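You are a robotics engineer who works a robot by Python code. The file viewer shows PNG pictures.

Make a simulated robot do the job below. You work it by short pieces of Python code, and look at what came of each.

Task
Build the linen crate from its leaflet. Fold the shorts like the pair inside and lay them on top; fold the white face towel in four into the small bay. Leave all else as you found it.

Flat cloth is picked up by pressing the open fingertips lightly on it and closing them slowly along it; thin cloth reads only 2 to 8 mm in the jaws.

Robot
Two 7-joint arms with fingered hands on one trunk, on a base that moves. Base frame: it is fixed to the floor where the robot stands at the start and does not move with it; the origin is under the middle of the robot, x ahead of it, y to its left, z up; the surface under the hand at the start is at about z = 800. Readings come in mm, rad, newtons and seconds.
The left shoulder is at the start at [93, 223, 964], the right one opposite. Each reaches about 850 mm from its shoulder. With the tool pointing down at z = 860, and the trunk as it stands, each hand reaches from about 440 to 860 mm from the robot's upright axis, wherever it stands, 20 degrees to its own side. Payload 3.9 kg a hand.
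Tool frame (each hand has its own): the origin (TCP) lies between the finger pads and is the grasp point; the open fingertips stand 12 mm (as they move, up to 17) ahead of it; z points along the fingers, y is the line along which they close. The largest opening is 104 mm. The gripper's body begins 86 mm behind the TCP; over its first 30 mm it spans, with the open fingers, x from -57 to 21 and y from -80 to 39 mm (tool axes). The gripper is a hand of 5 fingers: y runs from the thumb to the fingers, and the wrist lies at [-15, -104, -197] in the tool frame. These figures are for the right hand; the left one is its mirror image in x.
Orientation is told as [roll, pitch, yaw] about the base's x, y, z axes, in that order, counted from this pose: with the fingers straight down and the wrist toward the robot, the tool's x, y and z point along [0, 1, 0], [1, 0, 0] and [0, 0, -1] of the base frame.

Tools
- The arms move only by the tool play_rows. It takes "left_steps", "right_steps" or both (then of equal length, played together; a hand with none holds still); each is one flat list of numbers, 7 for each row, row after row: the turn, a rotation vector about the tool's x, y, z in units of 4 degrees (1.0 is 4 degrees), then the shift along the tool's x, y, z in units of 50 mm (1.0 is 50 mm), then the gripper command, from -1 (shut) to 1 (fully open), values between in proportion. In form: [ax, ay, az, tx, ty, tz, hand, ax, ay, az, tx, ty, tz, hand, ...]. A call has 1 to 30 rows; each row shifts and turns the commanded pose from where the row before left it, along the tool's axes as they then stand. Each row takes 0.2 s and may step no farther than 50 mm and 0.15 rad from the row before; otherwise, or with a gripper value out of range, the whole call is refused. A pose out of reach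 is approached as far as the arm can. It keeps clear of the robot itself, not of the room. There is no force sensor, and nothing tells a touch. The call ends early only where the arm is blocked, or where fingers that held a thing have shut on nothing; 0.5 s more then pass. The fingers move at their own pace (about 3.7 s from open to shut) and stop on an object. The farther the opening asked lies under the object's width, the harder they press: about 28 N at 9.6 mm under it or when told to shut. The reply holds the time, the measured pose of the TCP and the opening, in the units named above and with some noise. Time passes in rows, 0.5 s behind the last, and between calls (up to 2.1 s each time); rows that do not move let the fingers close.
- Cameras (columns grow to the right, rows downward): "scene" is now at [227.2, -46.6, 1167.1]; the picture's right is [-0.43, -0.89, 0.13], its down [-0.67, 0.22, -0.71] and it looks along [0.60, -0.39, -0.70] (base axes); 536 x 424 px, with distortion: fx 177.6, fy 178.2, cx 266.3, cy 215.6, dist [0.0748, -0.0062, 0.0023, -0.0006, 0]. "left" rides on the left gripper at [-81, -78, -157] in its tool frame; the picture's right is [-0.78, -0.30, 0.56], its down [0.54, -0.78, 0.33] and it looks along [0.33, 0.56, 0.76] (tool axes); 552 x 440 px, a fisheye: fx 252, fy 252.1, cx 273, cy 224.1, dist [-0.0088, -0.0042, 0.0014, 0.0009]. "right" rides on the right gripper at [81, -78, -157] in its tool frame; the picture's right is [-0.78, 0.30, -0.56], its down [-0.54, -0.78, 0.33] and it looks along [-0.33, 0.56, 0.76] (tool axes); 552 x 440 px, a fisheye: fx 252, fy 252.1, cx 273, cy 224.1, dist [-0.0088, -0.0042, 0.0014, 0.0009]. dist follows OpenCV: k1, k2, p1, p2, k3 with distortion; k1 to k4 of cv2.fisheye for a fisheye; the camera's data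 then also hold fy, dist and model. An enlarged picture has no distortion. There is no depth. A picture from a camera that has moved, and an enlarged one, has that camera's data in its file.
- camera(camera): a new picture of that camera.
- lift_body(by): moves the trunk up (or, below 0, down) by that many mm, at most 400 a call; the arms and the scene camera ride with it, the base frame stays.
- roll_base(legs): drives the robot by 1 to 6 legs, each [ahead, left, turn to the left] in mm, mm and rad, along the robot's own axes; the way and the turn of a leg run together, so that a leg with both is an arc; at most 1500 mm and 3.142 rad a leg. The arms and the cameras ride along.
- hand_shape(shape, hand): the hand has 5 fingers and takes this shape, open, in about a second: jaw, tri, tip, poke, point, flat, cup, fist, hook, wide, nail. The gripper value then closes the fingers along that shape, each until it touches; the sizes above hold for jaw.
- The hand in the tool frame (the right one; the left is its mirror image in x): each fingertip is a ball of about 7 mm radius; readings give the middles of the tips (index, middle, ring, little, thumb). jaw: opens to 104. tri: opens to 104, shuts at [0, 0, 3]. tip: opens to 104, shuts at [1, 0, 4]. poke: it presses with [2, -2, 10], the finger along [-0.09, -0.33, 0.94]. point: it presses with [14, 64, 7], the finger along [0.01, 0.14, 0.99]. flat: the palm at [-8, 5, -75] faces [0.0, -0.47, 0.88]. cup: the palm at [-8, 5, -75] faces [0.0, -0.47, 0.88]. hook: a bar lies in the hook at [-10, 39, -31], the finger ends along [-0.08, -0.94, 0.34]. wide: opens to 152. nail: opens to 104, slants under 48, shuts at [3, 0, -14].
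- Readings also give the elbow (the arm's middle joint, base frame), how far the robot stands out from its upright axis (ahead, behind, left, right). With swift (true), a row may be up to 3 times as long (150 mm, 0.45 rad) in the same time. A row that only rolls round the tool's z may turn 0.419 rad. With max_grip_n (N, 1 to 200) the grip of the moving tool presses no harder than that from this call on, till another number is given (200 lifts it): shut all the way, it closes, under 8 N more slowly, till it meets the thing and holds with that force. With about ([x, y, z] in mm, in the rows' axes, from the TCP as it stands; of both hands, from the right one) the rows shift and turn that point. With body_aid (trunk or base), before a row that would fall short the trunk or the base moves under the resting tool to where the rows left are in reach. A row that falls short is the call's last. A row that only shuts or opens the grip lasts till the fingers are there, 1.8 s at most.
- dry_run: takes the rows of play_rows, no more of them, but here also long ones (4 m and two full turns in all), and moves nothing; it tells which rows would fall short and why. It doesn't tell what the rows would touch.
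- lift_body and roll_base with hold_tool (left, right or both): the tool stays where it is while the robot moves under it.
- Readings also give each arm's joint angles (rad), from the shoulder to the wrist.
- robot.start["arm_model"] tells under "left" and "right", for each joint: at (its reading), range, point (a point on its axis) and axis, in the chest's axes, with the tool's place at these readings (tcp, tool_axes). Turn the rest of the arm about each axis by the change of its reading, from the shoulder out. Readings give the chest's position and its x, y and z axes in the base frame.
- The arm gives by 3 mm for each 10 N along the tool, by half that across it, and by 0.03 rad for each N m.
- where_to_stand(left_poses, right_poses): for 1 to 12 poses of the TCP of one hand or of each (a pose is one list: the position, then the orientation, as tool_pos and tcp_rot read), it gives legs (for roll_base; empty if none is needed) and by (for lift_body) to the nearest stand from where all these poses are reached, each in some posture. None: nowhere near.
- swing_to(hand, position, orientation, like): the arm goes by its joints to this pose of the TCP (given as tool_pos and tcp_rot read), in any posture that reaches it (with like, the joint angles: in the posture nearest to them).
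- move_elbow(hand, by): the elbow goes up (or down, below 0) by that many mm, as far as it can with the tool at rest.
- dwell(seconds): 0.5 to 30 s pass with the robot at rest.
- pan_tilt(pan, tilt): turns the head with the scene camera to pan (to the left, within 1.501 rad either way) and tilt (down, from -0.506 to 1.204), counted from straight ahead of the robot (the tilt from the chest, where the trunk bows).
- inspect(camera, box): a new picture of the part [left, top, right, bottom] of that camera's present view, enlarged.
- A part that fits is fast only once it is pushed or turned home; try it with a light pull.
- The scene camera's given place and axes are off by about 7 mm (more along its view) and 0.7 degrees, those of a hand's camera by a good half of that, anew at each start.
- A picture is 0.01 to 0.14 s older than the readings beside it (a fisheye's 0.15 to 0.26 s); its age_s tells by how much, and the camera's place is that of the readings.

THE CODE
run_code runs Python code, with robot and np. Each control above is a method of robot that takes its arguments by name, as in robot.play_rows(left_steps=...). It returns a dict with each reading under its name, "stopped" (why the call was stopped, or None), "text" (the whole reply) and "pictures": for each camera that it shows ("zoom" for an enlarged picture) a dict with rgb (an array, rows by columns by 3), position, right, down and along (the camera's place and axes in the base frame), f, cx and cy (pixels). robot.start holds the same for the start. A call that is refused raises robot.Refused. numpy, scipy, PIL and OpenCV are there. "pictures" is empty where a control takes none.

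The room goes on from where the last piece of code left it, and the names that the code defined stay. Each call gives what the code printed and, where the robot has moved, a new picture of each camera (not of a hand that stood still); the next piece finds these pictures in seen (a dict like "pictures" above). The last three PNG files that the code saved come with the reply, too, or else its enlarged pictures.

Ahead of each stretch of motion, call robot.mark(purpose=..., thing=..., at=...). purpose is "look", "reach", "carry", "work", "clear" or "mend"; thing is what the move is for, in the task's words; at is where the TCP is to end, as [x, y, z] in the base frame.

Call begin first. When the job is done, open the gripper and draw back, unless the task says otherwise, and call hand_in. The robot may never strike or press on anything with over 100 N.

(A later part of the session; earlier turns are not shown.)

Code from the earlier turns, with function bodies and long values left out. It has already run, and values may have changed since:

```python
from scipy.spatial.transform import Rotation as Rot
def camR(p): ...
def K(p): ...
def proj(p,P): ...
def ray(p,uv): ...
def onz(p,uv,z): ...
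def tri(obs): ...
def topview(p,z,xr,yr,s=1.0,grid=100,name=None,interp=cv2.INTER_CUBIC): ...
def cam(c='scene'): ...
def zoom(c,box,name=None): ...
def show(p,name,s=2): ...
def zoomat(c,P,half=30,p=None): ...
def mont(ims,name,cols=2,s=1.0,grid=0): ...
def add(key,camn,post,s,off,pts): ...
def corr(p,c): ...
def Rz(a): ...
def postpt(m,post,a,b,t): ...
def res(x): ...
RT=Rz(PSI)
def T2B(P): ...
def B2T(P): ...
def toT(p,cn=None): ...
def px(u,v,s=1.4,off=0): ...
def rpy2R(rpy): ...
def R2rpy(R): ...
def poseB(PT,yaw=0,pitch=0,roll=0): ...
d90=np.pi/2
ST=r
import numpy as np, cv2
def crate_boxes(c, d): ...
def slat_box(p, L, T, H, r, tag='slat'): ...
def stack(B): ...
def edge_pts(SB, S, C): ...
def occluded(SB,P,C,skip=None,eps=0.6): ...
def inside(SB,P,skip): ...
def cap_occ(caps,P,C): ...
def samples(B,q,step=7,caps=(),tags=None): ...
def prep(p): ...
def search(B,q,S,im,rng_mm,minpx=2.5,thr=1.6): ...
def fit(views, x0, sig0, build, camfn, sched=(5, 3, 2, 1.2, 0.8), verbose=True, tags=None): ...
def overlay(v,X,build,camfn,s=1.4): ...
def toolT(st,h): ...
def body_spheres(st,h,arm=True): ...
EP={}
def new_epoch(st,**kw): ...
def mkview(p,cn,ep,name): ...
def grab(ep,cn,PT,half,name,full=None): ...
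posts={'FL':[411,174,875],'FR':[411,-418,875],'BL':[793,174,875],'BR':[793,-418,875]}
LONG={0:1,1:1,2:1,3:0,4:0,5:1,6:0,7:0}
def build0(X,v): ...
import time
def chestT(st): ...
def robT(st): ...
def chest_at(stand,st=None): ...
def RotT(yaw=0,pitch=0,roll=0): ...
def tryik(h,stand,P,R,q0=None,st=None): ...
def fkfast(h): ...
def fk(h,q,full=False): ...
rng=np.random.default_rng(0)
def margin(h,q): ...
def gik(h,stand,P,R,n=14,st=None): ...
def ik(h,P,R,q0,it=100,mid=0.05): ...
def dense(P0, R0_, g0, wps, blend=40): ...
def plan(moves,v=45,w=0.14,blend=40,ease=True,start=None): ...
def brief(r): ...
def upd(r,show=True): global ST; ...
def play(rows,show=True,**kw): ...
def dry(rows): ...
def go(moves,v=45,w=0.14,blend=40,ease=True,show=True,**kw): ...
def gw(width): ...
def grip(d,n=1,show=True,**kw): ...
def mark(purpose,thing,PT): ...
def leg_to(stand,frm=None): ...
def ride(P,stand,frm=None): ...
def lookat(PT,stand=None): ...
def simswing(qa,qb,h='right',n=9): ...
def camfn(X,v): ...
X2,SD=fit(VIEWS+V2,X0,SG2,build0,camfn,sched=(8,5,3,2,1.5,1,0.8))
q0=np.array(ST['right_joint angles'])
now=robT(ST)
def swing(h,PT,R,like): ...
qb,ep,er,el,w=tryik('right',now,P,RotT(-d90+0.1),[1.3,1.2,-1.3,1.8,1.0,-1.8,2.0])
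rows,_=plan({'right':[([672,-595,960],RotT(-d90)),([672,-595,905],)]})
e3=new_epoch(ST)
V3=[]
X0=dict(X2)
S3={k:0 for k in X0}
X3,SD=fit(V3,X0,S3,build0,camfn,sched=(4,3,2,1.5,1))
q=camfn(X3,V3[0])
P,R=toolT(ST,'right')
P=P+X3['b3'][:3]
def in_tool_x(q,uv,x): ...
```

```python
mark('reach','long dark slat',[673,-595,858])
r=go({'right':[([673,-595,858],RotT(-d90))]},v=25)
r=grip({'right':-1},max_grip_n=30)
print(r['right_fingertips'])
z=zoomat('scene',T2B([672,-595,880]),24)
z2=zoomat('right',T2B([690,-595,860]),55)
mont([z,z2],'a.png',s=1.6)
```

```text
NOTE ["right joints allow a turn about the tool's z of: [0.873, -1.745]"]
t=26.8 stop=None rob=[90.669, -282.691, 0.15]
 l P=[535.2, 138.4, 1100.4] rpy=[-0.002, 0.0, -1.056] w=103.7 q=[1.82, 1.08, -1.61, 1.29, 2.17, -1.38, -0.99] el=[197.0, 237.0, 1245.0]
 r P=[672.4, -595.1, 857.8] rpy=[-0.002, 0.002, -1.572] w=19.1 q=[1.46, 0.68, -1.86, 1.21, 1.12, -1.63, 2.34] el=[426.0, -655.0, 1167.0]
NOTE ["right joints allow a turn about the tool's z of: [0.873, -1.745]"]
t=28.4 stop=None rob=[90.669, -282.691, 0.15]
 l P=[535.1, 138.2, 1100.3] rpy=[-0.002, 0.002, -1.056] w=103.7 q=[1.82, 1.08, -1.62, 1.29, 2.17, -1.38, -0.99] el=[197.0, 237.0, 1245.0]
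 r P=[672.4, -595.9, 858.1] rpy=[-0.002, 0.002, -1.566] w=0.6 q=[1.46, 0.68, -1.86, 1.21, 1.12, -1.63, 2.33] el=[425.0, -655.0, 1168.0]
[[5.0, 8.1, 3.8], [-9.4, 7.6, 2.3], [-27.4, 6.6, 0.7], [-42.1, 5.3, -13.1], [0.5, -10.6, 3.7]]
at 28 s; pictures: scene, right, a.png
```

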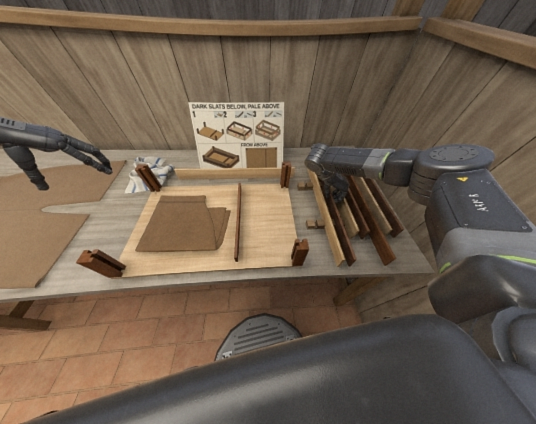

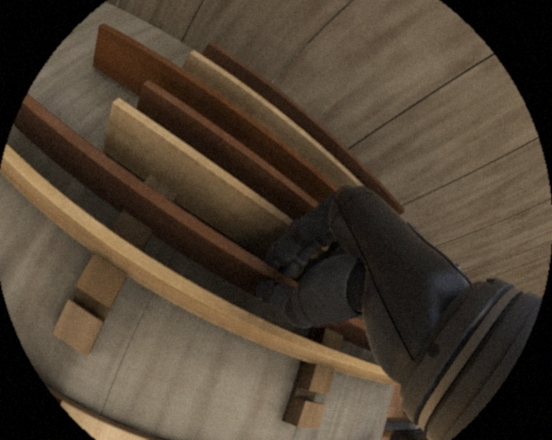

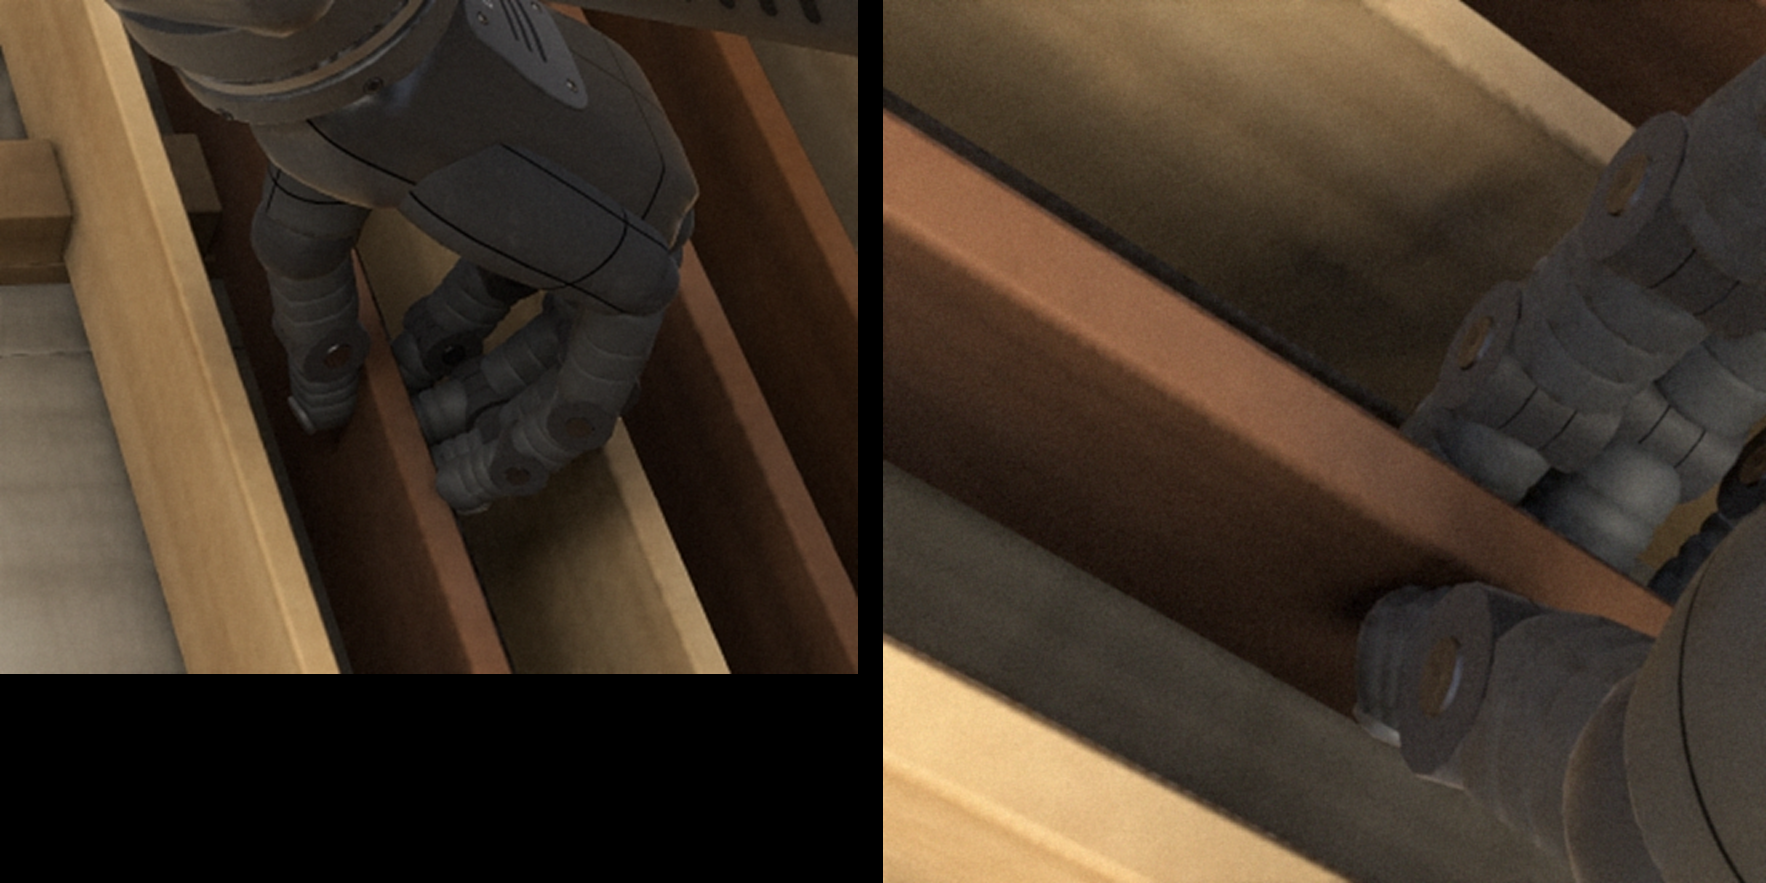

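```python
mark('carry','long dark slat',[672,-595,940])
P,R=toolT(ST,'right')
r=go({'right':[(P+[0,0,80],)]},v=20)
print(r['right_fingertips'])
```

```text
NOTE ["right joints allow a turn about the tool's z of: [1.047, -3.665]"]
t=30.1 stop=None rob=[90.669, -282.691, 0.15]
 l P=[535.3, 138.4, 1100.4] rpy=[-0.002, 0.002, -1.056] w=103.7 q=[1.82, 1.08, -1.61, 1.29, 2.17, -1.38, -0.99] el=[197.0, 237.0, 1245.0]
 r P=[673.3, -596.1, 938.8] rpy=[-0.002, 0.002, -1.572] w=0.0 q=[1.61, 0.73, -1.83, 1.31, 1.17, -1.77, 2.29] el=[420.0, -670.0, 1206.0]
[[5.8, 10.3, 5.0], [-11.2, 6.6, 4.8], [-28.0, 5.0, 0.0], [-41.6, 3.5, -13.0], [2.0, -9.0, 2.8]]
at 30 s; pictures: scene, right
```

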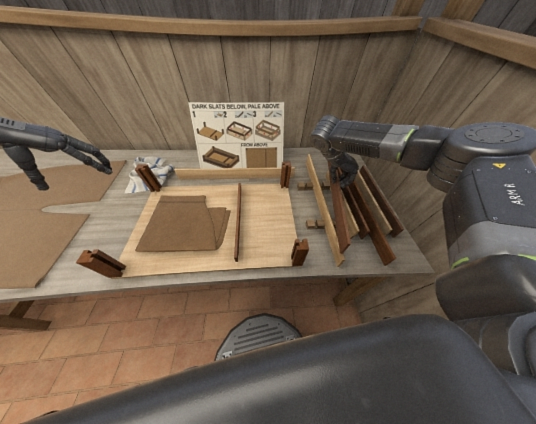

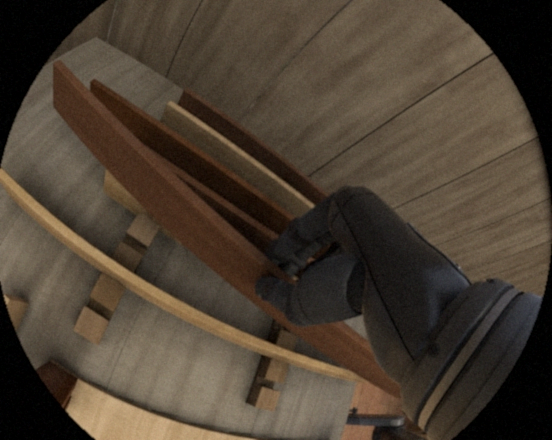

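```python
e4=new_epoch(ST);V4=[]
fs=cam('scene');fr=cam('right')
za=zoom('scene',[305,145,405,275]);zb=zoom('right',[35,45,155,165]);zc=zoom('right',[200,200,320,320])
mont([za,zb,zc,cam('left')],'a.png',s=1.4)
```

```text
at 31 s; pictures: a.png
```

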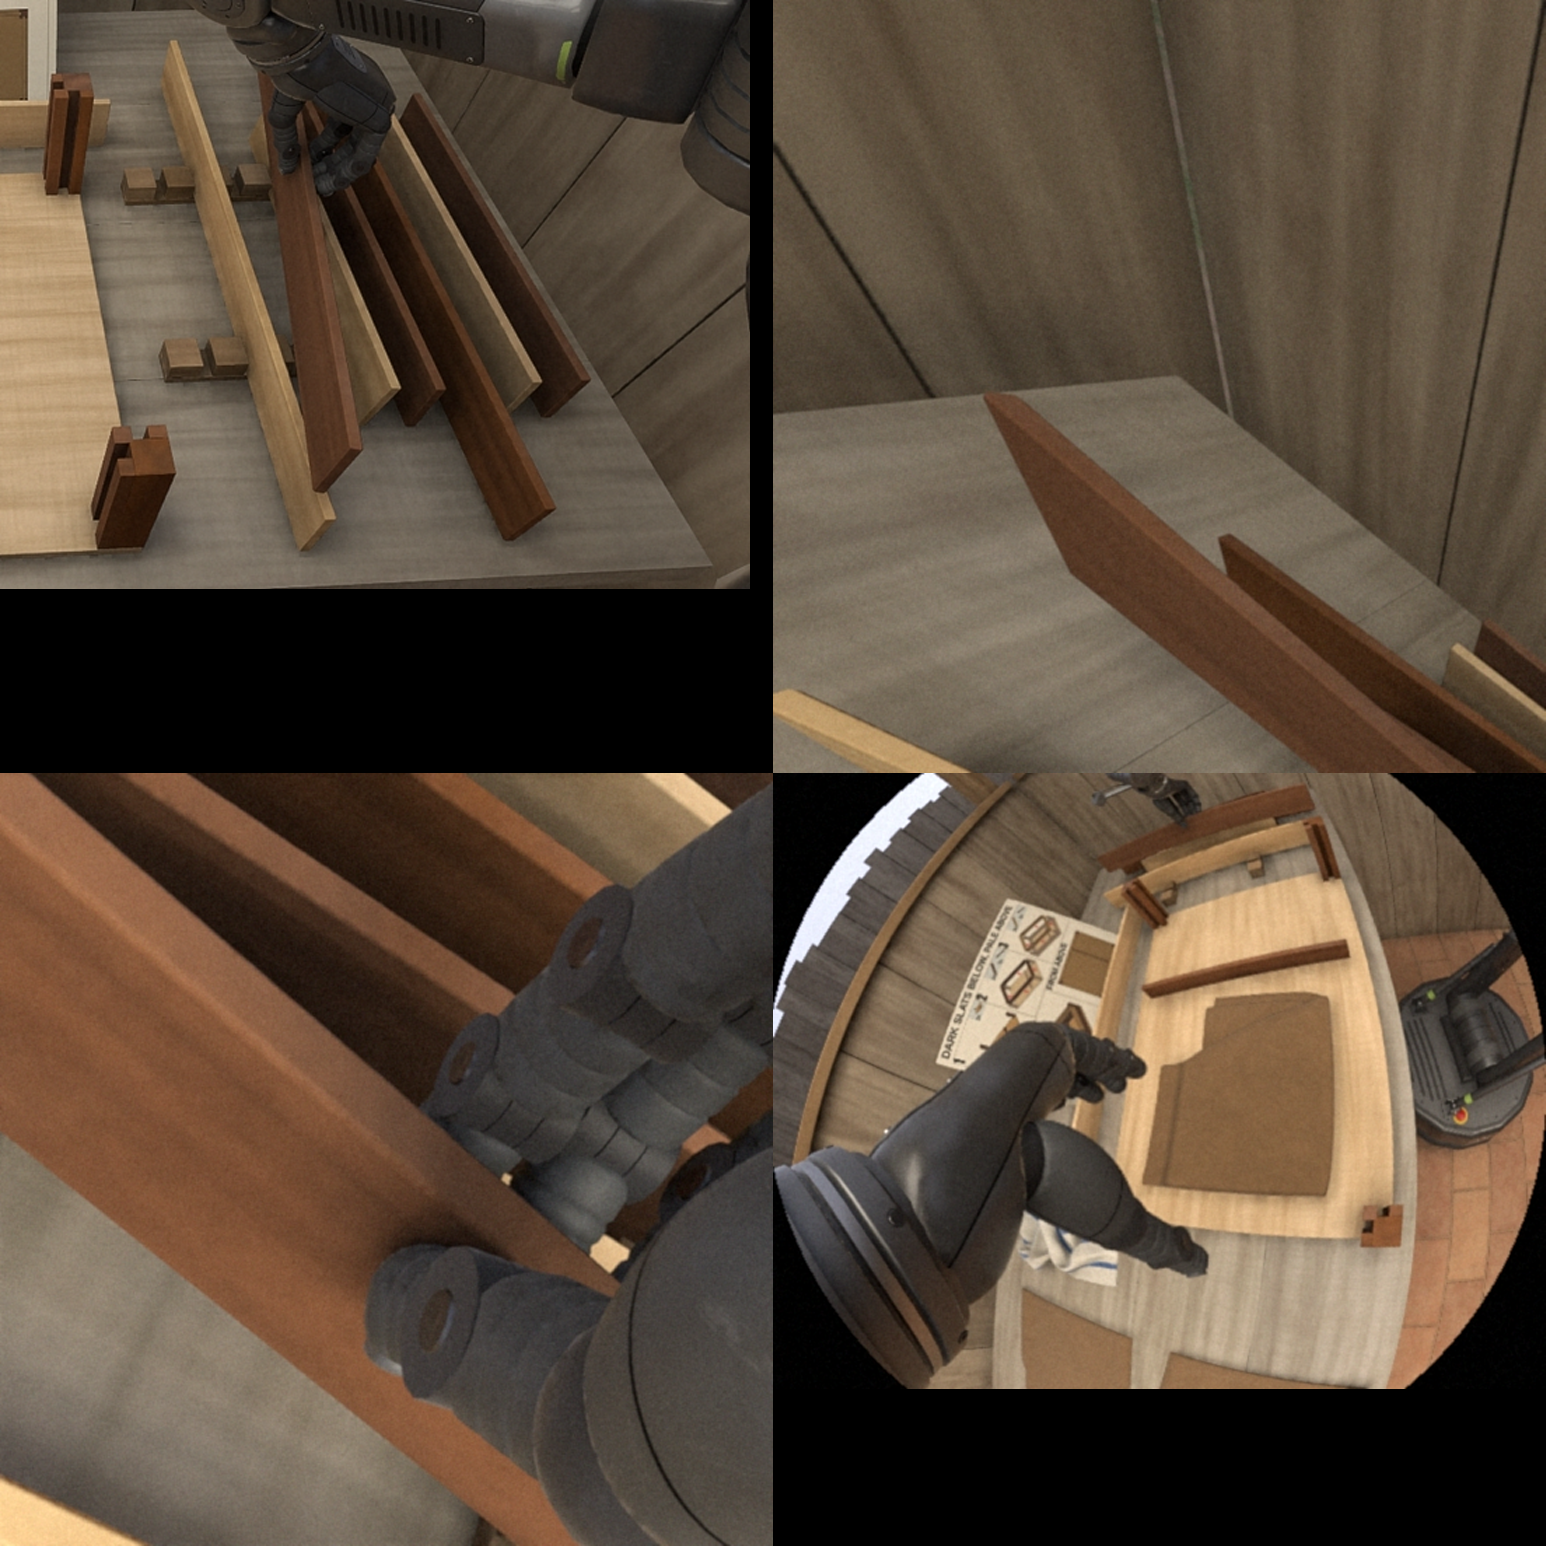

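```python
lib3='''
W=dict(X2)   # world model
WHERE={k:'rack' for k in range(8)}
def slen(k): return W['sl'][0] if LONG[k] else W['sl'][1]
def pose2T(p): return np.array(p[:3],float),Rot.from_euler('ZYX',p[3:6]).as_matrix()
def T2pose(P,R): return np.r_[P,Rot.from_matrix(R).as_euler('ZYX')]
def held_pose(h,Pt,Rt):
    # h: offset of the pinch point (tool frame) , yaw,pitch,roll ; slat x=tool x, slat z=-tool z
    F=Rt@np.diag([1,-1,-1.]);Rs=F@Rot.from_euler('ZYX',h[3:6]).as_matrix()
    return Pt+F@h[:3]+Rs@np.array([0,0,-13.]),Rs
HELD={}
def build(X,v):
    B=crate_boxes(X['crate'],X['dims']);s=X['sl']
    for k in range(8):
        if WHERE[k]=='held':
            Pt,Rt=toolT(EP[v['ep']]['st'],HELD['hand']);P,R=held_pose(X['h'],Pt,Rt)
            B.append((P,R,np.array([slen(k)/2,s[2]/2,s[3]/2]),s[4],'held'))
        elif WHERE[k]=='rack': B.append(slat_box(X['s%d'%k],slen(k),s[2],s[3],s[4]))
        else:
            side,lev=WHERE[k];B.append(slat_box(seat(side,lev,X),slen(k),s[2],s[3],s[4],'placed'))
    for x in (557,787): B.append((np.array([x,-660,814.]),np.eye(3),np.array([15,175,13.]),0,'occ'))
    B.append((np.array([620,-10,816.]),np.eye(3),np.array([140,155,6.]),0,'occ'))
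    return B
def seat(side,lev,X=None):
    X=X or W;c=X['crate'];d=X['dims'];g=(d[3]+d[4])/2
    o={'F':(-(d[0]/2-g),0,d90),'B':(d[0]/2-g,0,d90),'L':(0,d[1]/2-g,0),'R':(0,-(d[1]/2-g),0)}[side]
    return np.r_[np.array(c[:3])+Rz(c[3])@np.array([o[0],o[1],X['sl'][3]*(lev+.5)]),c[3]+o[2],0,0]
def gradimg(p,sg):
    k='g%.1f'%sg
    if k not in p:
        im=cv2.GaussianBlur(np.sqrt(p['rgb'].astype(np.float32))*16,(0,0),sg)
        p[k]=(cv2.Sobel(im,cv2.CV_32F,1,0,ksize=1)*sg,cv2.Sobel(im,cv2.CV_32F,0,1,ksize=1)*sg)
    return p[k]
def coarse(views,X,spread,n=500,iters=5):
    h=X['h'].copy();sp=np.array(spread,float);k=[k for k in WHERE if WHERE[k]=='held'][0];s=X['sl']
    hf=np.array([[slen(k)/2,s[2]/2,s[3]/2]]);Pt,Rt=toolT(EP[views[0]['ep']]['st'],HELD['hand'])
    for it in range(iters):
        Y=dict(X);Y['h']=h;D=[]
        for v in views:
            q=camfn(Y,v);S=samples(build(Y,v),q,step=5,caps=v['caps'],tags=['held'])
            if len(S[0]): S[0]=S[0]*0;D.append((q,S,gradimg(v['p'],1.2 if it<3 else 0.9)))
        def score(hh):
            P,R=held_pose(hh,Pt,Rt);SB=(P[None],R[None],hf,np.array([s[4]]));t=0
            for q,S,(gx,gy) in D:
                E,e=edge_pts(SB,S,q['position'])[:2];uv=proj(q,E);du=proj(q,E+e)-uv;du/=np.linalg.norm(du,axis=1,keepdims=True)+1e-9
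                i=np.clip(np.round(uv[:,1]).astype(int),0,gx.shape[0]-1);j=np.clip(np.round(uv[:,0]).astype(int),0,gx.shape[1]-1)
                a=np.linalg.norm(-gx[i,j]*du[:,1:2]+gy[i,j]*du[:,0:1],axis=1);b=np.linalg.norm(gx[i,j]*du[:,0:1]+gy[i,j]*du[:,1:2],axis=1)
                t+=np.sqrt(np.clip(a-2*b,0,40)).sum()
            return t
        C=h+rng.normal(size=(n,6))*sp;C[0]=h;sc=np.array([score(c) for c in C]);h=C[sc.argmax()];sp=sp*0.5
    return h,sc.max()
def measure(h0=None,spread=None,ends=True,postlist=('FL','FR','BL','BR'),cams=('scene','left','right'),free_crate=False,sched=(4,3,2,1.5,1,0.8),extra=()):
    e=new_epoch(ST);X=dict(W);S={k:0 for k in X}
    for k in list(X):
        if k[0] in 'bd' and k!='dims': X.pop(k)
    X['b%d'%e]=np.array(W.get('blast',np.zeros(6)));S['b%d'%e]=[3,3,.7,.001,.001,.004]
    if free_crate: S['crate']=[5,5,0,.01]
    full={cn:cam(cn) for cn in cams};V=[mkview(full[cn],cn,e,'f'+cn) for cn in cams]
    for cn in cams: X['d%s%d'%(cn,e)]=np.zeros(6);S['d%s%d'%(cn,e)]=[.6,.6,.6,.0015,.0015,.0015]
    pts=[]
    hk=[k for k in WHERE if WHERE[k]=='held']
    if hk:
        X['h']=np.array(h0 if h0 is not None else HELD['h'],float);S['h']=[4,2,4,.05,.05,.08]
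        if spread is not None: X['h'],sc=coarse(V,X,spread);print('coarse',X['h'].round(3),round(sc))
        P,R=held_pose(X['h'],*toolT(ST,HELD['hand']));L=slen(hk[0])
        pts+=[('e+',P+R@[L/2-10,0,-25]),('e-',P+R@[-L/2+10,0,-25])]
        pts+=[('m+',P+R@[L/4,0,0]),('m-',P+R@[-L/4,0,0])]
    for n in postlist:
        pp=np.array(posts[n],float)+[0,0,15]
        if all(np.linalg.norm(pp-p)>75 for _,p in pts): pts.append((n,pp))
    pts+=list(extra)
    for cn in cams:
        q=toT(full[cn],cn)
        for n,p in pts:
            d=np.linalg.norm(p-q['position'])
            if n[0]=='m' and cn!=HELD.get('hand'): continue
            if cap_occ(V[cams.index(cn)]['caps'],p[None]+np.array([[0,0,0],[25,0,0],[-25,0,0],[0,25,0],[0,-25,0],[0,0,-40.]]),q['position']).all(): continue
            half=int(np.clip(q['f']*90/d,24,60))
            v=grab(e,cn,p,half,cn[0]+n,full[cn])
            if v: V.append(v)
    X,SD=fit(V,X,S,build,camfn,sched=sched)
    W['blast']=X['b%d'%e]
    print('b',X['b%d'%e].round(4).tolist())
    if free_crate: print('crate',X['crate'].round(4).tolist())
    if hk: HELD['h']=X['h'];print('h',X['h'].round(4).tolist(),'sd',SD['h'].round(4).tolist())
    global MV,MX
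    MV={v['name']:v for v in V};MX=X
    return X
def ov(names,name='a.png',s=1.3,cols=2):
    mont([overlay(MV[n],MX,build,camfn,s) for n in names if n in MV],name,cols)
'''
open('lib3.py','w').write(lib3);exec(lib3)
WHERE[2]='held';HELD.update(hand='right',h=np.array([0,0,-4,-0.15,0,0]))
t=time.time()
X=measure(spread=[2,1,2,.07,.04,.06],postlist=('FR','BR'),sched=(6,4,3,2,1.5,1));print(time.time()-t)
ov(['se-','re+','le-','rm+'])
```

```text
coarse [ 1.19  1.01 -5.57 -0.19  0.04  0.05] 766
fscene:418/0.56(h24/0.47) fleft:348/0.50(h43/0.52) fright:313/0.28(h82/0.19) se-:208/0.78(h71/0.66) sFR:263/0.18 sBR:373/0.36 le+:286/0.48(h96/0.60) le-:165/0.35(h48/0.35) lFR:206/0.32(h45/0.33) lBR:437/0.43(h34/0.59) re+:109/0.15(h53/0.15) re-:50/0.33(h3/0.11) rm+:211/0.39(h95/0.28)
b [-0.6162, -0.4658, 0.4446, 0.0003, -0.0001, -0.0002]
h [0.0821, 1.2358, -4.5193, -0.1902, 0.0389, 0.0575] sd [0.1091, 0.1379, 0.1375, 0.0004, 0.0005, 0.0022]
9.828473329544067
at 31 s; pictures: a.png
```

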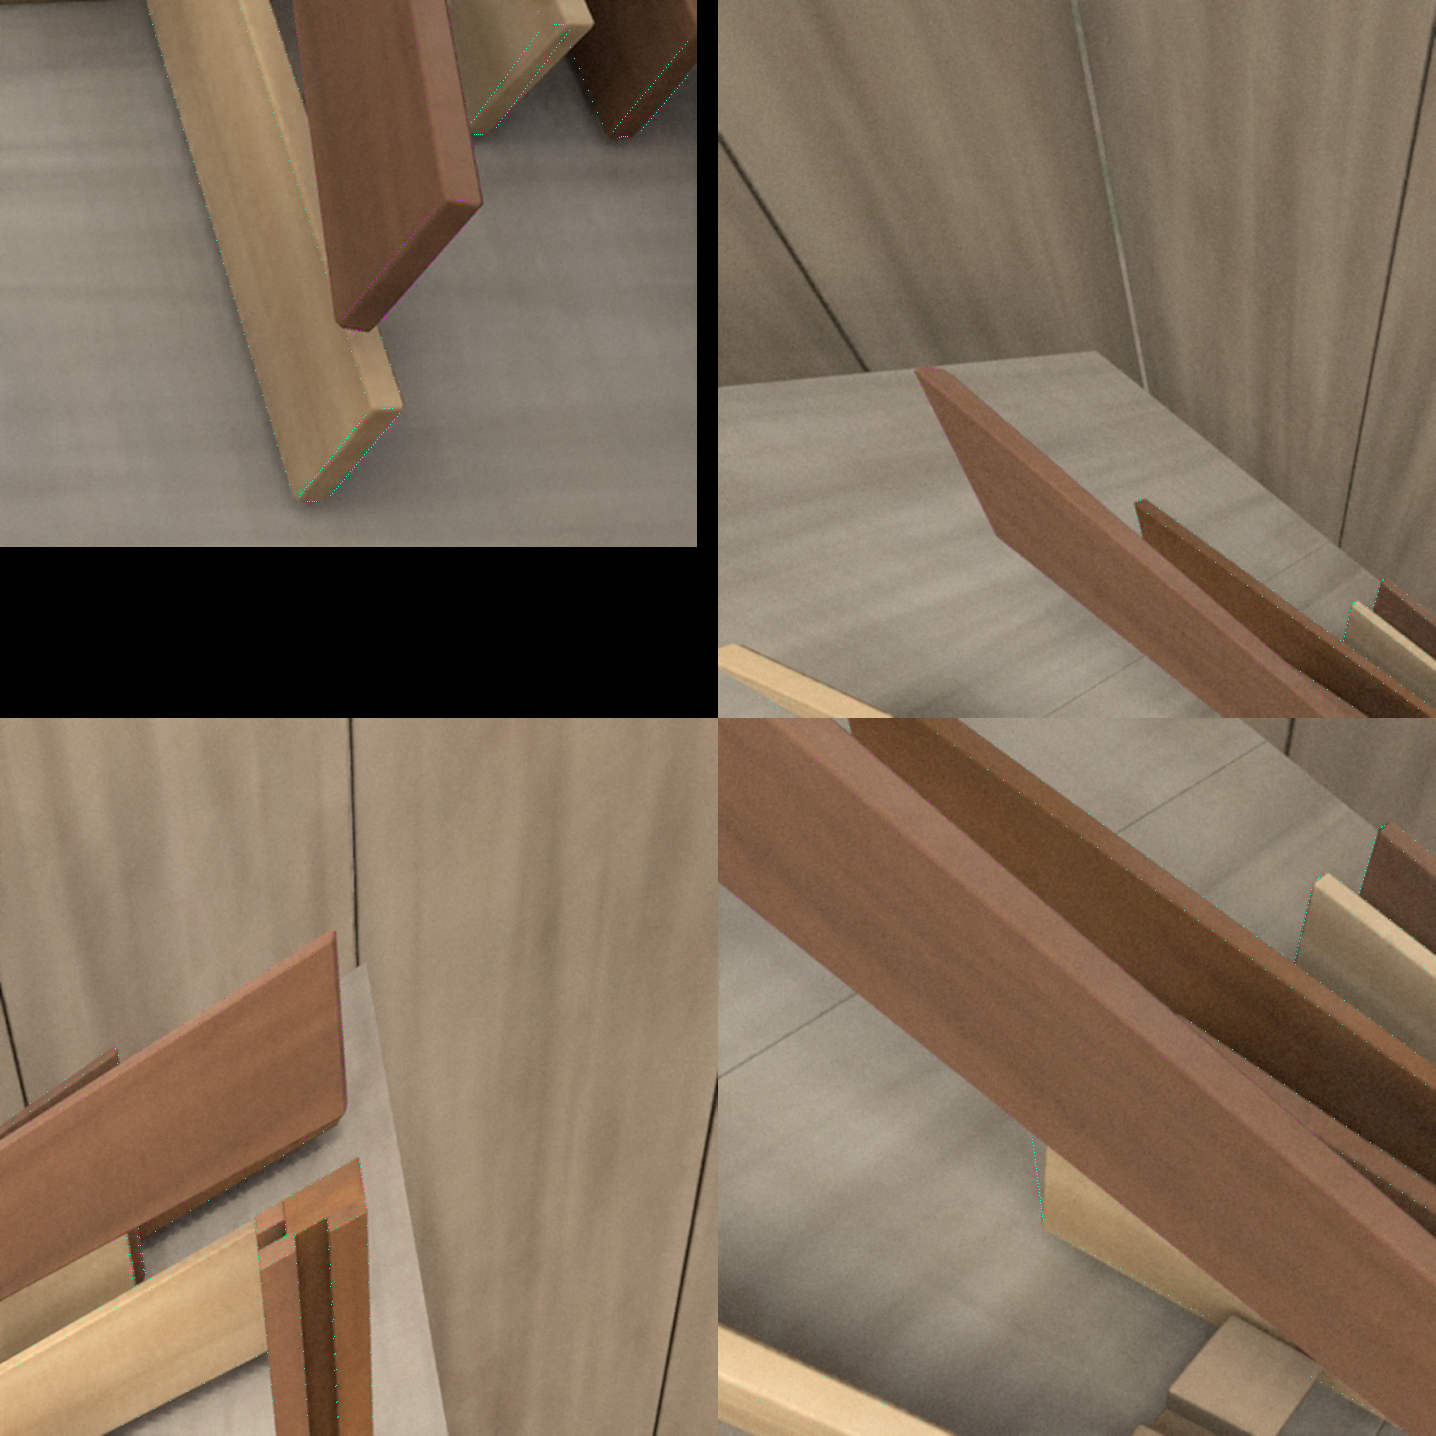

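```python
def tool_for(Ps,Rs,h=None):
    h=HELD['h'] if h is None else h
    F=Rs@Rot.from_euler('ZYX',h[3:6]).as_matrix().T
    Pt=Ps-Rs@np.array([0,0,-13.])-F@h[:3];Rt=F@np.diag([1,-1,-1.])
    b=W['blast'];Rb=Rot.from_rotvec(b[3:]).as_matrix();o=np.array([600,-120,850.])
    return o+Rb.T@(Pt-b[:3]-o),Rb.T@Rt
def slat_target(side,zbot,flip=False):
    p=seat(side,0);p[2]=zbot+W['sl'][3]/2
    if flip:p[3]+=np.pi
    return pose2T(p)
ZT=W['crate'][2]+W['dims'][2];print(ZT)
P,R=toolT(ST,'right')
Ph,Rh=tool_for(*slat_target('F',ZT+12))
mark('carry','long dark slat',Ph)
rows,_=plan({'right':[([P[0],P[1],1022],),(Ph+[0,0,22],Rh),(Ph,)]},v=40,w=0.11,blend=[35,18])
dry(rows);play(rows)
print(ST['right_fingertips'])
```

```text
939.0414149061347
DRY 20 every row is in reach
right fingertips at the last pose, as now bent (base frame): [[355.0, -250.0, 993.0], [350.0, -266.0, 994.0], [346.0, -283.0, 997.0], [341.0, -297.0, 1010.0], [337.0, -251.0, 994.0]]
NOTE ["right joints allow a turn about the tool's z of: [1.222, -4.538]"]
t=35.3 stop=None rob=[90.669, -282.691, 0.15]
 l P=[535.2, 139.2, 1099.7] rpy=[-0.002, 0.0, -1.056] w=103.7 q=[1.82, 1.07, -1.62, 1.3, 2.17, -1.38, -0.99] el=[197.0, 237.0, 1246.0]
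 r P=[412.2, -119.3, 997.6] rpy=[0.024, -0.063, 0.19] w=0.0 q=[1.68, -0.05, -1.7, 1.98, 0.95, -1.7, 2.0] el=[453.0, -421.0, 1234.0]
[[6.5, 7.8, 5.5], [-11.2, 8.1, 3.4], [-28.3, 6.1, 1.0], [-41.6, 3.5, -13.0], [-0.4, -10.2, 2.8]]
at 35 s; pictures: scene, right
```

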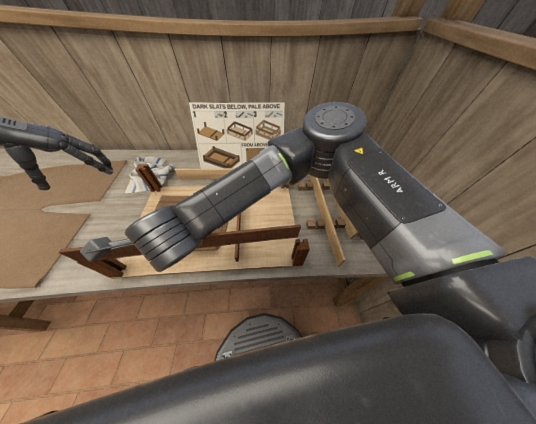

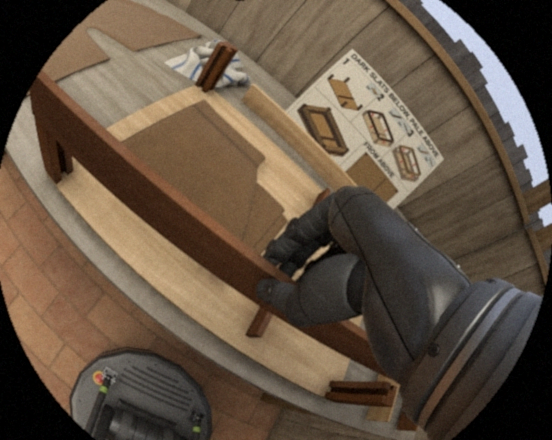

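```python
def ends_err(side,X=None):
    X=X or MX;b=X['b%d'%max(EP)];Rb=Rot.from_rotvec(b[3:]).as_matrix();o=np.array([600,-120,850.])
    k=[k for k in WHERE if WHERE[k]=='held'][0]
    P,R=held_pose(X['h'],*toolT(ST,HELD['hand']));Ps,Rs=pose2T(seat(side,0,X));out=[]
    for sg in(1,-1):
        E=P+R@[sg*slen(k)/2,0,-X['sl'][3]/2];l=Rs.T@(E-Ps);out.append([l[0]-np.sign(l[0])*slen(k)/2,l[1],E[2]-ZT])
    roll=(Rs.T@R)[1,2]
    print('ends (along, across, above post top):',np.round(out,2).tolist(),'roll',round(roll,4))
    return np.array(out)
X=measure(h0=[0,1,-4.5,-0.09,0.04,0.05],spread=[2,1,2,.06,.03,.05],sched=(6,4,3,2,1.5,1));ends_err('F')
ov(['se-','re+','le-','le+'])
for i in range(3):
    p=cam('right');print(p['position'],p['age_s'])
r=robot.camera(camera='right');print(r['text'])
```

```text
coarse [-0.12  1.35 -4.68 -0.11  0.    0.05] 988
fscene:134/0.54(h15/0.59) fleft:372/0.57(h58/0.32) fright:305/0.42(h71/0.29) se-:257/0.14(h94/0.18) sBL:173/0.14 le+:80/0.21(h24/0.39) lFL:116/0.35(h43/0.62) lBL:20/0.72 lBR:414/0.34 re+:113/0.26(h51/0.21) rm+:171/0.34(h85/0.31) rFL:168/0.28(h59/0.25) rBL:211/0.28
b [-0.1844, -0.2016, 0.5167, 0.0004, -0.0, 0.0009]
h [0.7682, 1.4349, -4.6484, -0.1064, 0.0111, 0.0538] sd [0.188, 0.1527, 0.3345, 0.0007, 0.0014, 0.0019]
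ends (along, across, above post top): [[1.6, 24.05, 16.5], [3.7, -23.66, 5.39]] roll 0.0047
[ 272.7 -163.7 1152.2] 0.233
[ 272.7 -163.7 1152.2] 0.233
[ 272.7 -163.7 1152.2] 0.233
taken
at 35 s; pictures: a.png
```

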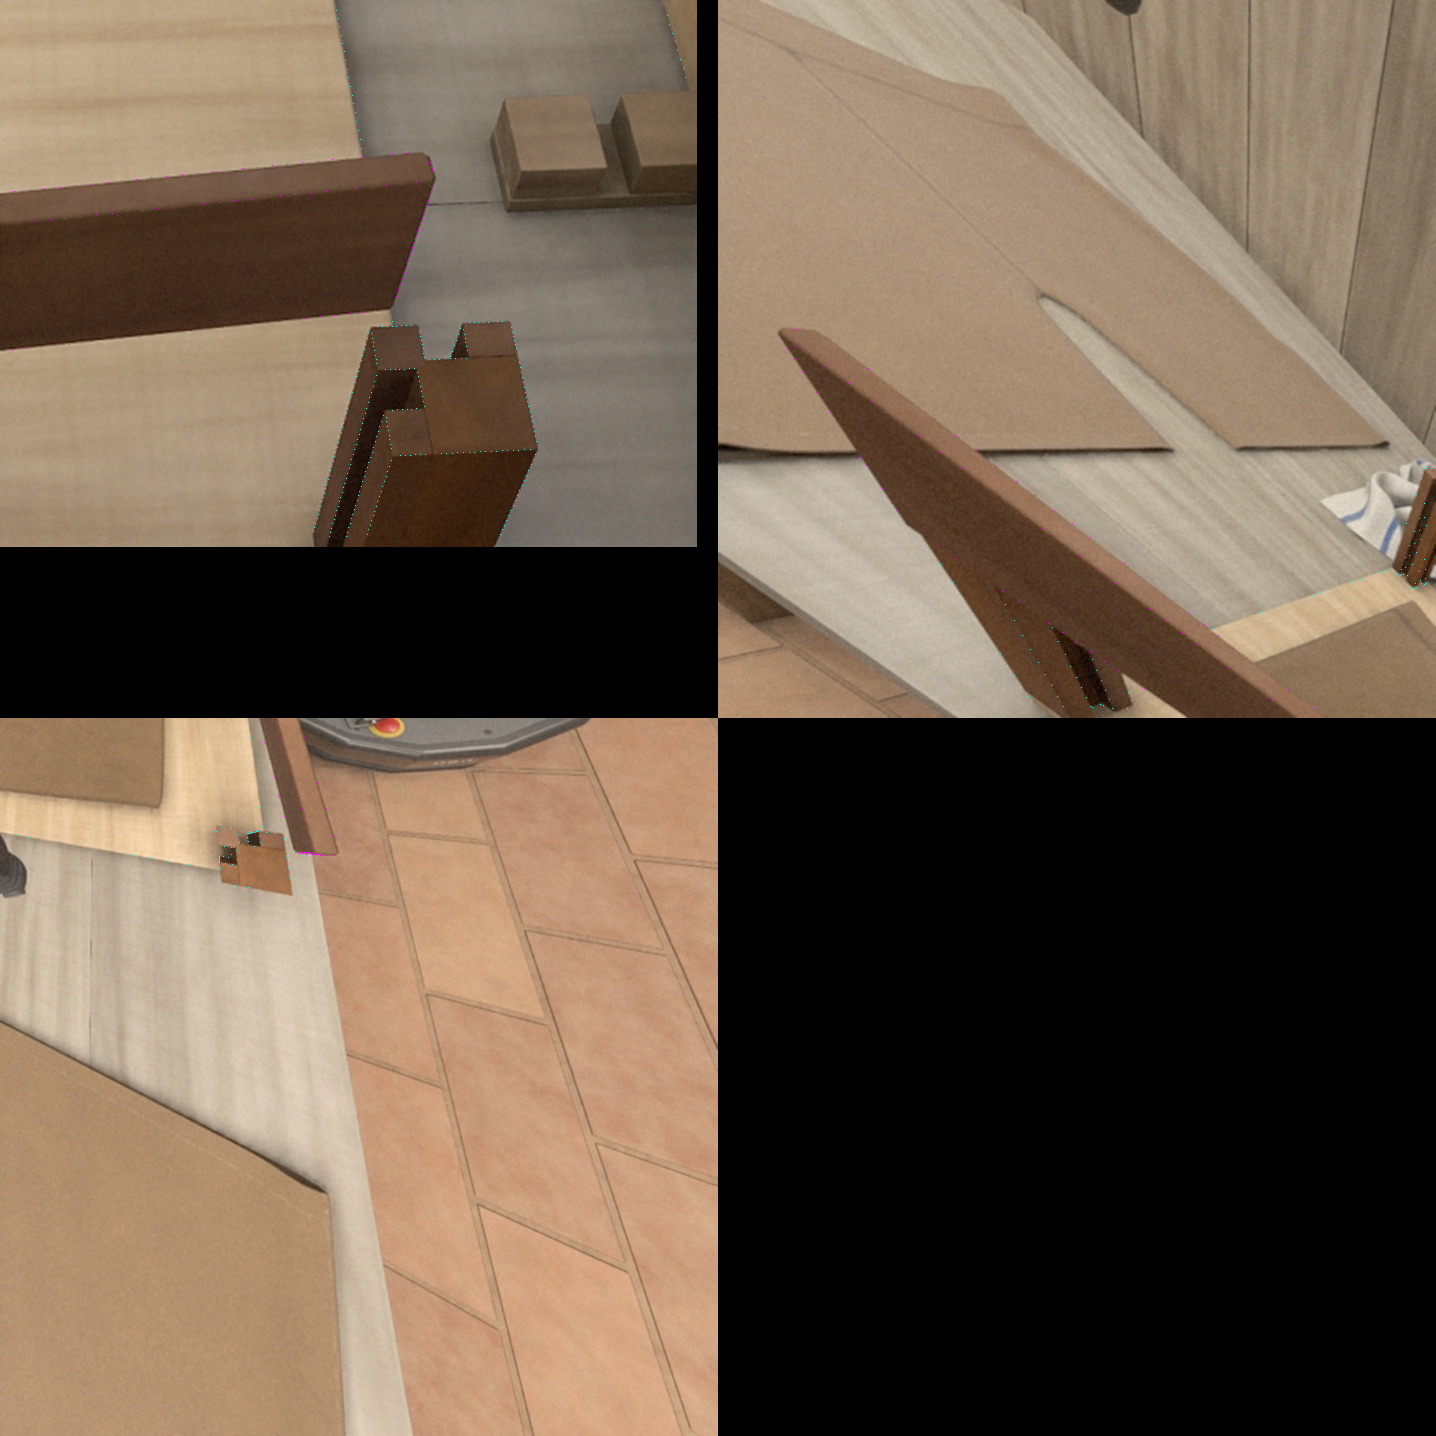

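```python
for i in range(4):
    r=upd(robot.dwell(seconds=0.7),False);print(r['time'],r['right_fingertips'],r['right_width'])
    X=measure(spread=[.5,.5,.5,.04,.015,.02],postlist=('FR',),sched=(4,2,1.5,1));ends_err('F')
```

```text
36.0 [[6.5, 7.8, 5.5], [-11.2, 8.1, 3.4], [-26.8, 6.4, 1.1], [-41.6, 3.5, -13.0], [-0.4, -10.2, 2.8]] 0.0
coarse [ 0.2   0.87 -4.67 -0.1  -0.    0.05] 1016
fscene:136/0.56(h15/0.54) fleft:370/0.41(h58/0.29) fright:302/0.41(h70/0.21) se-:259/0.15(h96/0.24) le+:79/0.20(h24/0.42) re+:112/0.26(h51/0.25) rm+:171/0.26(h84/0.24)
b [-0.0422, -0.36, -0.203, 0.0005, 0.0003, 0.0007]
h [0.1874, 0.7793, -4.4514, -0.1059, 0.0088, 0.051] sd [0.3184, 0.2129, 0.4644, 0.001, 0.0021, 0.0022]
ends (along, across, above post top): [[1.63, 23.0, 17.52], [3.68, -23.87, 5.23]] roll 0.0054
36.7 [[6.5, 7.8, 5.5], [-11.2, 8.1, 3.4], [-26.8, 6.4, 1.1], [-41.6, 3.5, -13.0], [-0.4, -10.2, 2.8]] 0.0
coarse [-0.15  0.94 -4.47 -0.1   0.01  0.05] 1028
fscene:136/0.54(h15/0.55) fleft:376/0.43(h57/0.30) fright:302/0.37(h69/0.24) se-:256/0.14(h94/0.15) le+:79/0.22(h24/0.56) re+:117/0.24(h51/0.23) rm+:168/0.28(h82/0.26)
b [-0.2032, -0.4395, -0.5629, 0.0007, 0.0006, 0.0005]
h [0.2313, 1.0179, -4.6403, -0.1063, 0.009, 0.052] sd [0.319, 0.2126, 0.4665, 0.001, 0.0021, 0.0022]
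ends (along, across, above post top): [[1.6, 23.66, 17.43], [3.73, -24.16, 5.12]] roll 0.0063
37.4 [[6.5, 7.8, 5.5], [-11.2, 8.1, 3.4], [-26.8, 6.4, 1.1], [-41.6, 3.5, -13.0], [-0.4, -10.2, 2.8]] 0.0
coarse [ 0.32  1.08 -4.65 -0.11  0.01  0.05] 1029
fscene:133/0.58(h15/0.55) fleft:370/0.41(h58/0.28) fright:301/0.39(h67/0.25) se-:256/0.12(h94/0.12) le+:79/0.19(h24/0.53) re+:114/0.26(h50/0.23) rm+:170/0.27(h84/0.26)
b [-0.2245, -0.394, -0.7319, 0.0008, 0.0008, 0.0006]
h [0.258, 1.0283, -4.5193, -0.1064, 0.0087, 0.0495] sd [0.3152, 0.2113, 0.4576, 0.001, 0.0021, 0.0022]
ends (along, across, above post top): [[1.63, 23.64, 17.48], [3.76, -24.12, 5.11]] roll 0.0067
38.1 [[5.7, 7.9, 4.7], [-10.6, 7.0, 4.3], [-27.1, 5.8, -0.6], [-41.6, 3.5, -13.0], [-0.4, -10.2, 2.8]] 0.0
coarse [ 0.6   1.21 -4.7  -0.12  0.01  0.06] 1004
fscene:133/0.58(h15/0.62) fleft:366/0.40(h57/0.30) fright:302/0.40(h71/0.26) se-:261/0.13(h94/0.19) le+:78/0.25(h24/0.55) re+:118/0.24(h52/0.18) rm+:173/0.31(h85/0.24)
b [-0.2708, -0.4097, -0.848, 0.0009, 0.0009, 0.0004]
h [-0.291, 1.1161, -4.8717, -0.1151, 0.0136, 0.0491] sd [0.3321, 0.2179, 0.4743, 0.0011, 0.0022, 0.0022]
ends (along, across, above post top): [[1.17, 20.43, 15.95], [2.76, -21.04, 6.09]] roll 0.0074
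at 38 s; pictures: scene, 211_zoom.png, 212_zoom.png, 213_zoom.png
```

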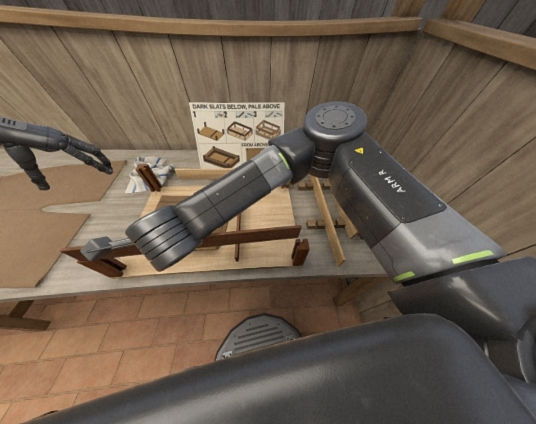

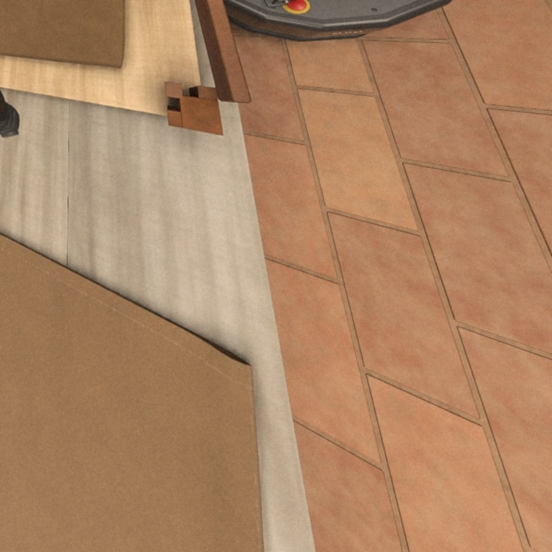

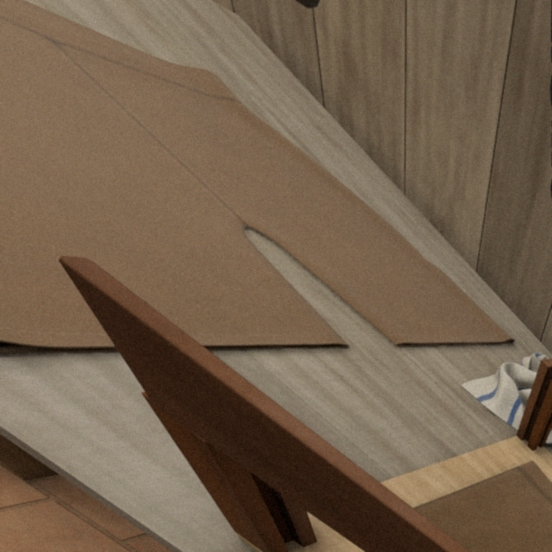

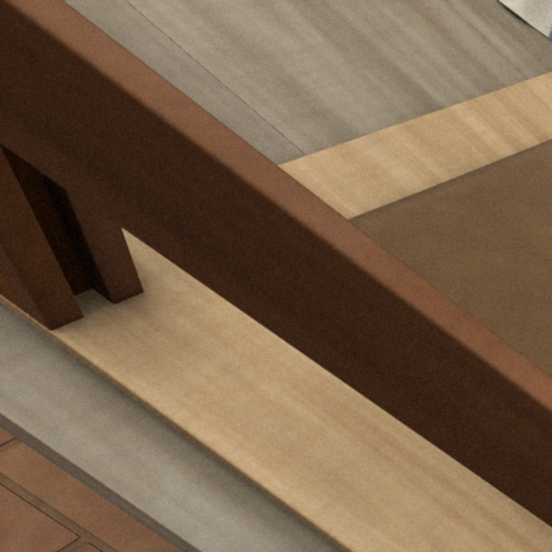

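```python
def tool_model(X,ep):
    Pt,Rt=toolT(EP[ep]['st'],HELD['hand']);b=X.get('b%d'%ep,np.zeros(6));Rb=Rot.from_rotvec(b[3:]).as_matrix();o=np.array([600,-120,850.])
    return o+Rb@(Pt-o)+b[:3],Rb@Rt
lib3=lib3.replace("Pt,Rt=toolT(EP[v['ep']]['st'],HELD['hand']);P,R=held_pose","Pt,Rt=tool_model(X,v['ep']);P,R=held_pose").replace("Pt,Rt=toolT(EP[views[0]['ep']]['st'],HELD['hand'])","Pt,Rt=tool_model(X,views[0]['ep'])")
lib3=lib3.replace("W=dict(X2)   # world model\nWHERE={k:'rack' for k in range(8)}","").replace("HELD={}","")
lib3=lib3.replace("np.array(W.get('blast',np.zeros(6)));S['b%d'%e]=[3,3,.7,.001,.001,.004]","np.array(W.get('blast',np.zeros(6)))*[1,1,0,0,0,1];S['b%d'%e]=[3,3,.5,.0007,.0007,.004]")
exec(lib3)
def ends_err(side,X=None):
    X=X or MX;k=[k for k in WHERE if WHERE[k]=='held'][0]
    P,R=held_pose(X['h'],*tool_model(X,max(EP)));Ps,Rs=pose2T(seat(side,0,X));out=[]
    for sg in(1,-1):
        E=P+R@[sg*slen(k)/2,0,-X['sl'][3]/2];l=Rs.T@(E-Ps);out.append([l[0]-np.sign(l[0])*slen(k)/2,l[1],E[2]-ZT])
    roll=(Rs.T@R)[1,2]
    print('ends (along, across, above post top):',np.round(out,2).tolist(),'roll',round(roll,4))
    return np.array(out)
W['s3']=W['s3']+[0,-3,0,0,0,0.1]
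X=measure(postlist=('FL','FR','BL','BR'),sched=(4,2,1.5,1));ends_err('F')
Ph,Rh=tool_for(*slat_target('F',ZT+5))
mark('carry','long dark slat',Ph)
go({'right':[(Ph,Rh)]},v=10,w=0.03)
X=measure(spread=[.5,.5,.5,.03,.015,.02],sched=(4,2,1.5,1));ends_err('F')
ov(['se-','re+','lFL','le+'])
```

```text
fscene:136/0.56(h15/0.60) fleft:358/0.57(h58/0.23) fright:306/0.44(h71/0.25) se-:261/0.15(h95/0.19) sBL:164/0.15 le+:114/0.31(h45/0.76) lBL:17/0.30 lBR:428/0.33 re+:115/0.24(h51/0.22) rm+:172/0.30(h86/0.29) rBL:211/0.25
b [-0.2138, -0.4085, -0.0, 0.0003, -0.0, 0.0005]
h [0.302, 0.9608, -4.743, -0.1153, 0.0142, 0.0481] sd [0.4545, 0.4094, 0.4517, 0.0011, 0.0017, 0.002]
ends (along, across, above post top): [[1.22, 20.65, 15.99], [2.81, -20.97, 6.34]] roll 0.0086
NOTE ["right joints allow a turn about the tool's z of: [1.222, -4.538]"]
t=39.3 stop=None rob=[90.669, -282.691, 0.15]
 l P=[535.0, 139.4, 1100.0] rpy=[-0.002, 0.0, -1.055] w=103.7 q=[1.82, 1.07, -1.62, 1.29, 2.17, -1.38, -0.98] el=[197.0, 237.0, 1245.0]
 r P=[412.4, -119.9, 991.6] rpy=[0.012, -0.052, 0.12] w=0.0 q=[1.62, -0.07, -1.66, 1.95, 0.93, -1.78, 2.01] el=[452.0, -414.0, 1213.0]
coarse [ 0.66  0.96 -4.86 -0.11  0.    0.04] 970
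fscene:116/0.59(h13/0.62) fleft:348/0.62(h58/0.26) fright:315/0.45(h71/0.35) se-:261/0.19(h94/0.29) sBL:163/0.13 le+:94/0.55(h45/0.68) lBL:18/0.27 lBR:431/0.35 re+:151/0.31(h52/0.35) rm+:167/0.31(h86/0.30) rBL:198/0.31
b [-0.5089, 0.3076, 0.067, 0.0002, -0.0001, 0.0015]
h [-0.6729, 1.3291, -4.8683, -0.1135, 0.009, 0.0481] sd [0.4618, 0.4244, 0.5143, 0.0012, 0.002, 0.002]
ends (along, across, above post top): [[0.11, 2.33, 7.37], [0.15, -1.77, 2.16]] roll 0.0022
at 39 s; pictures: scene, right, a.png
```

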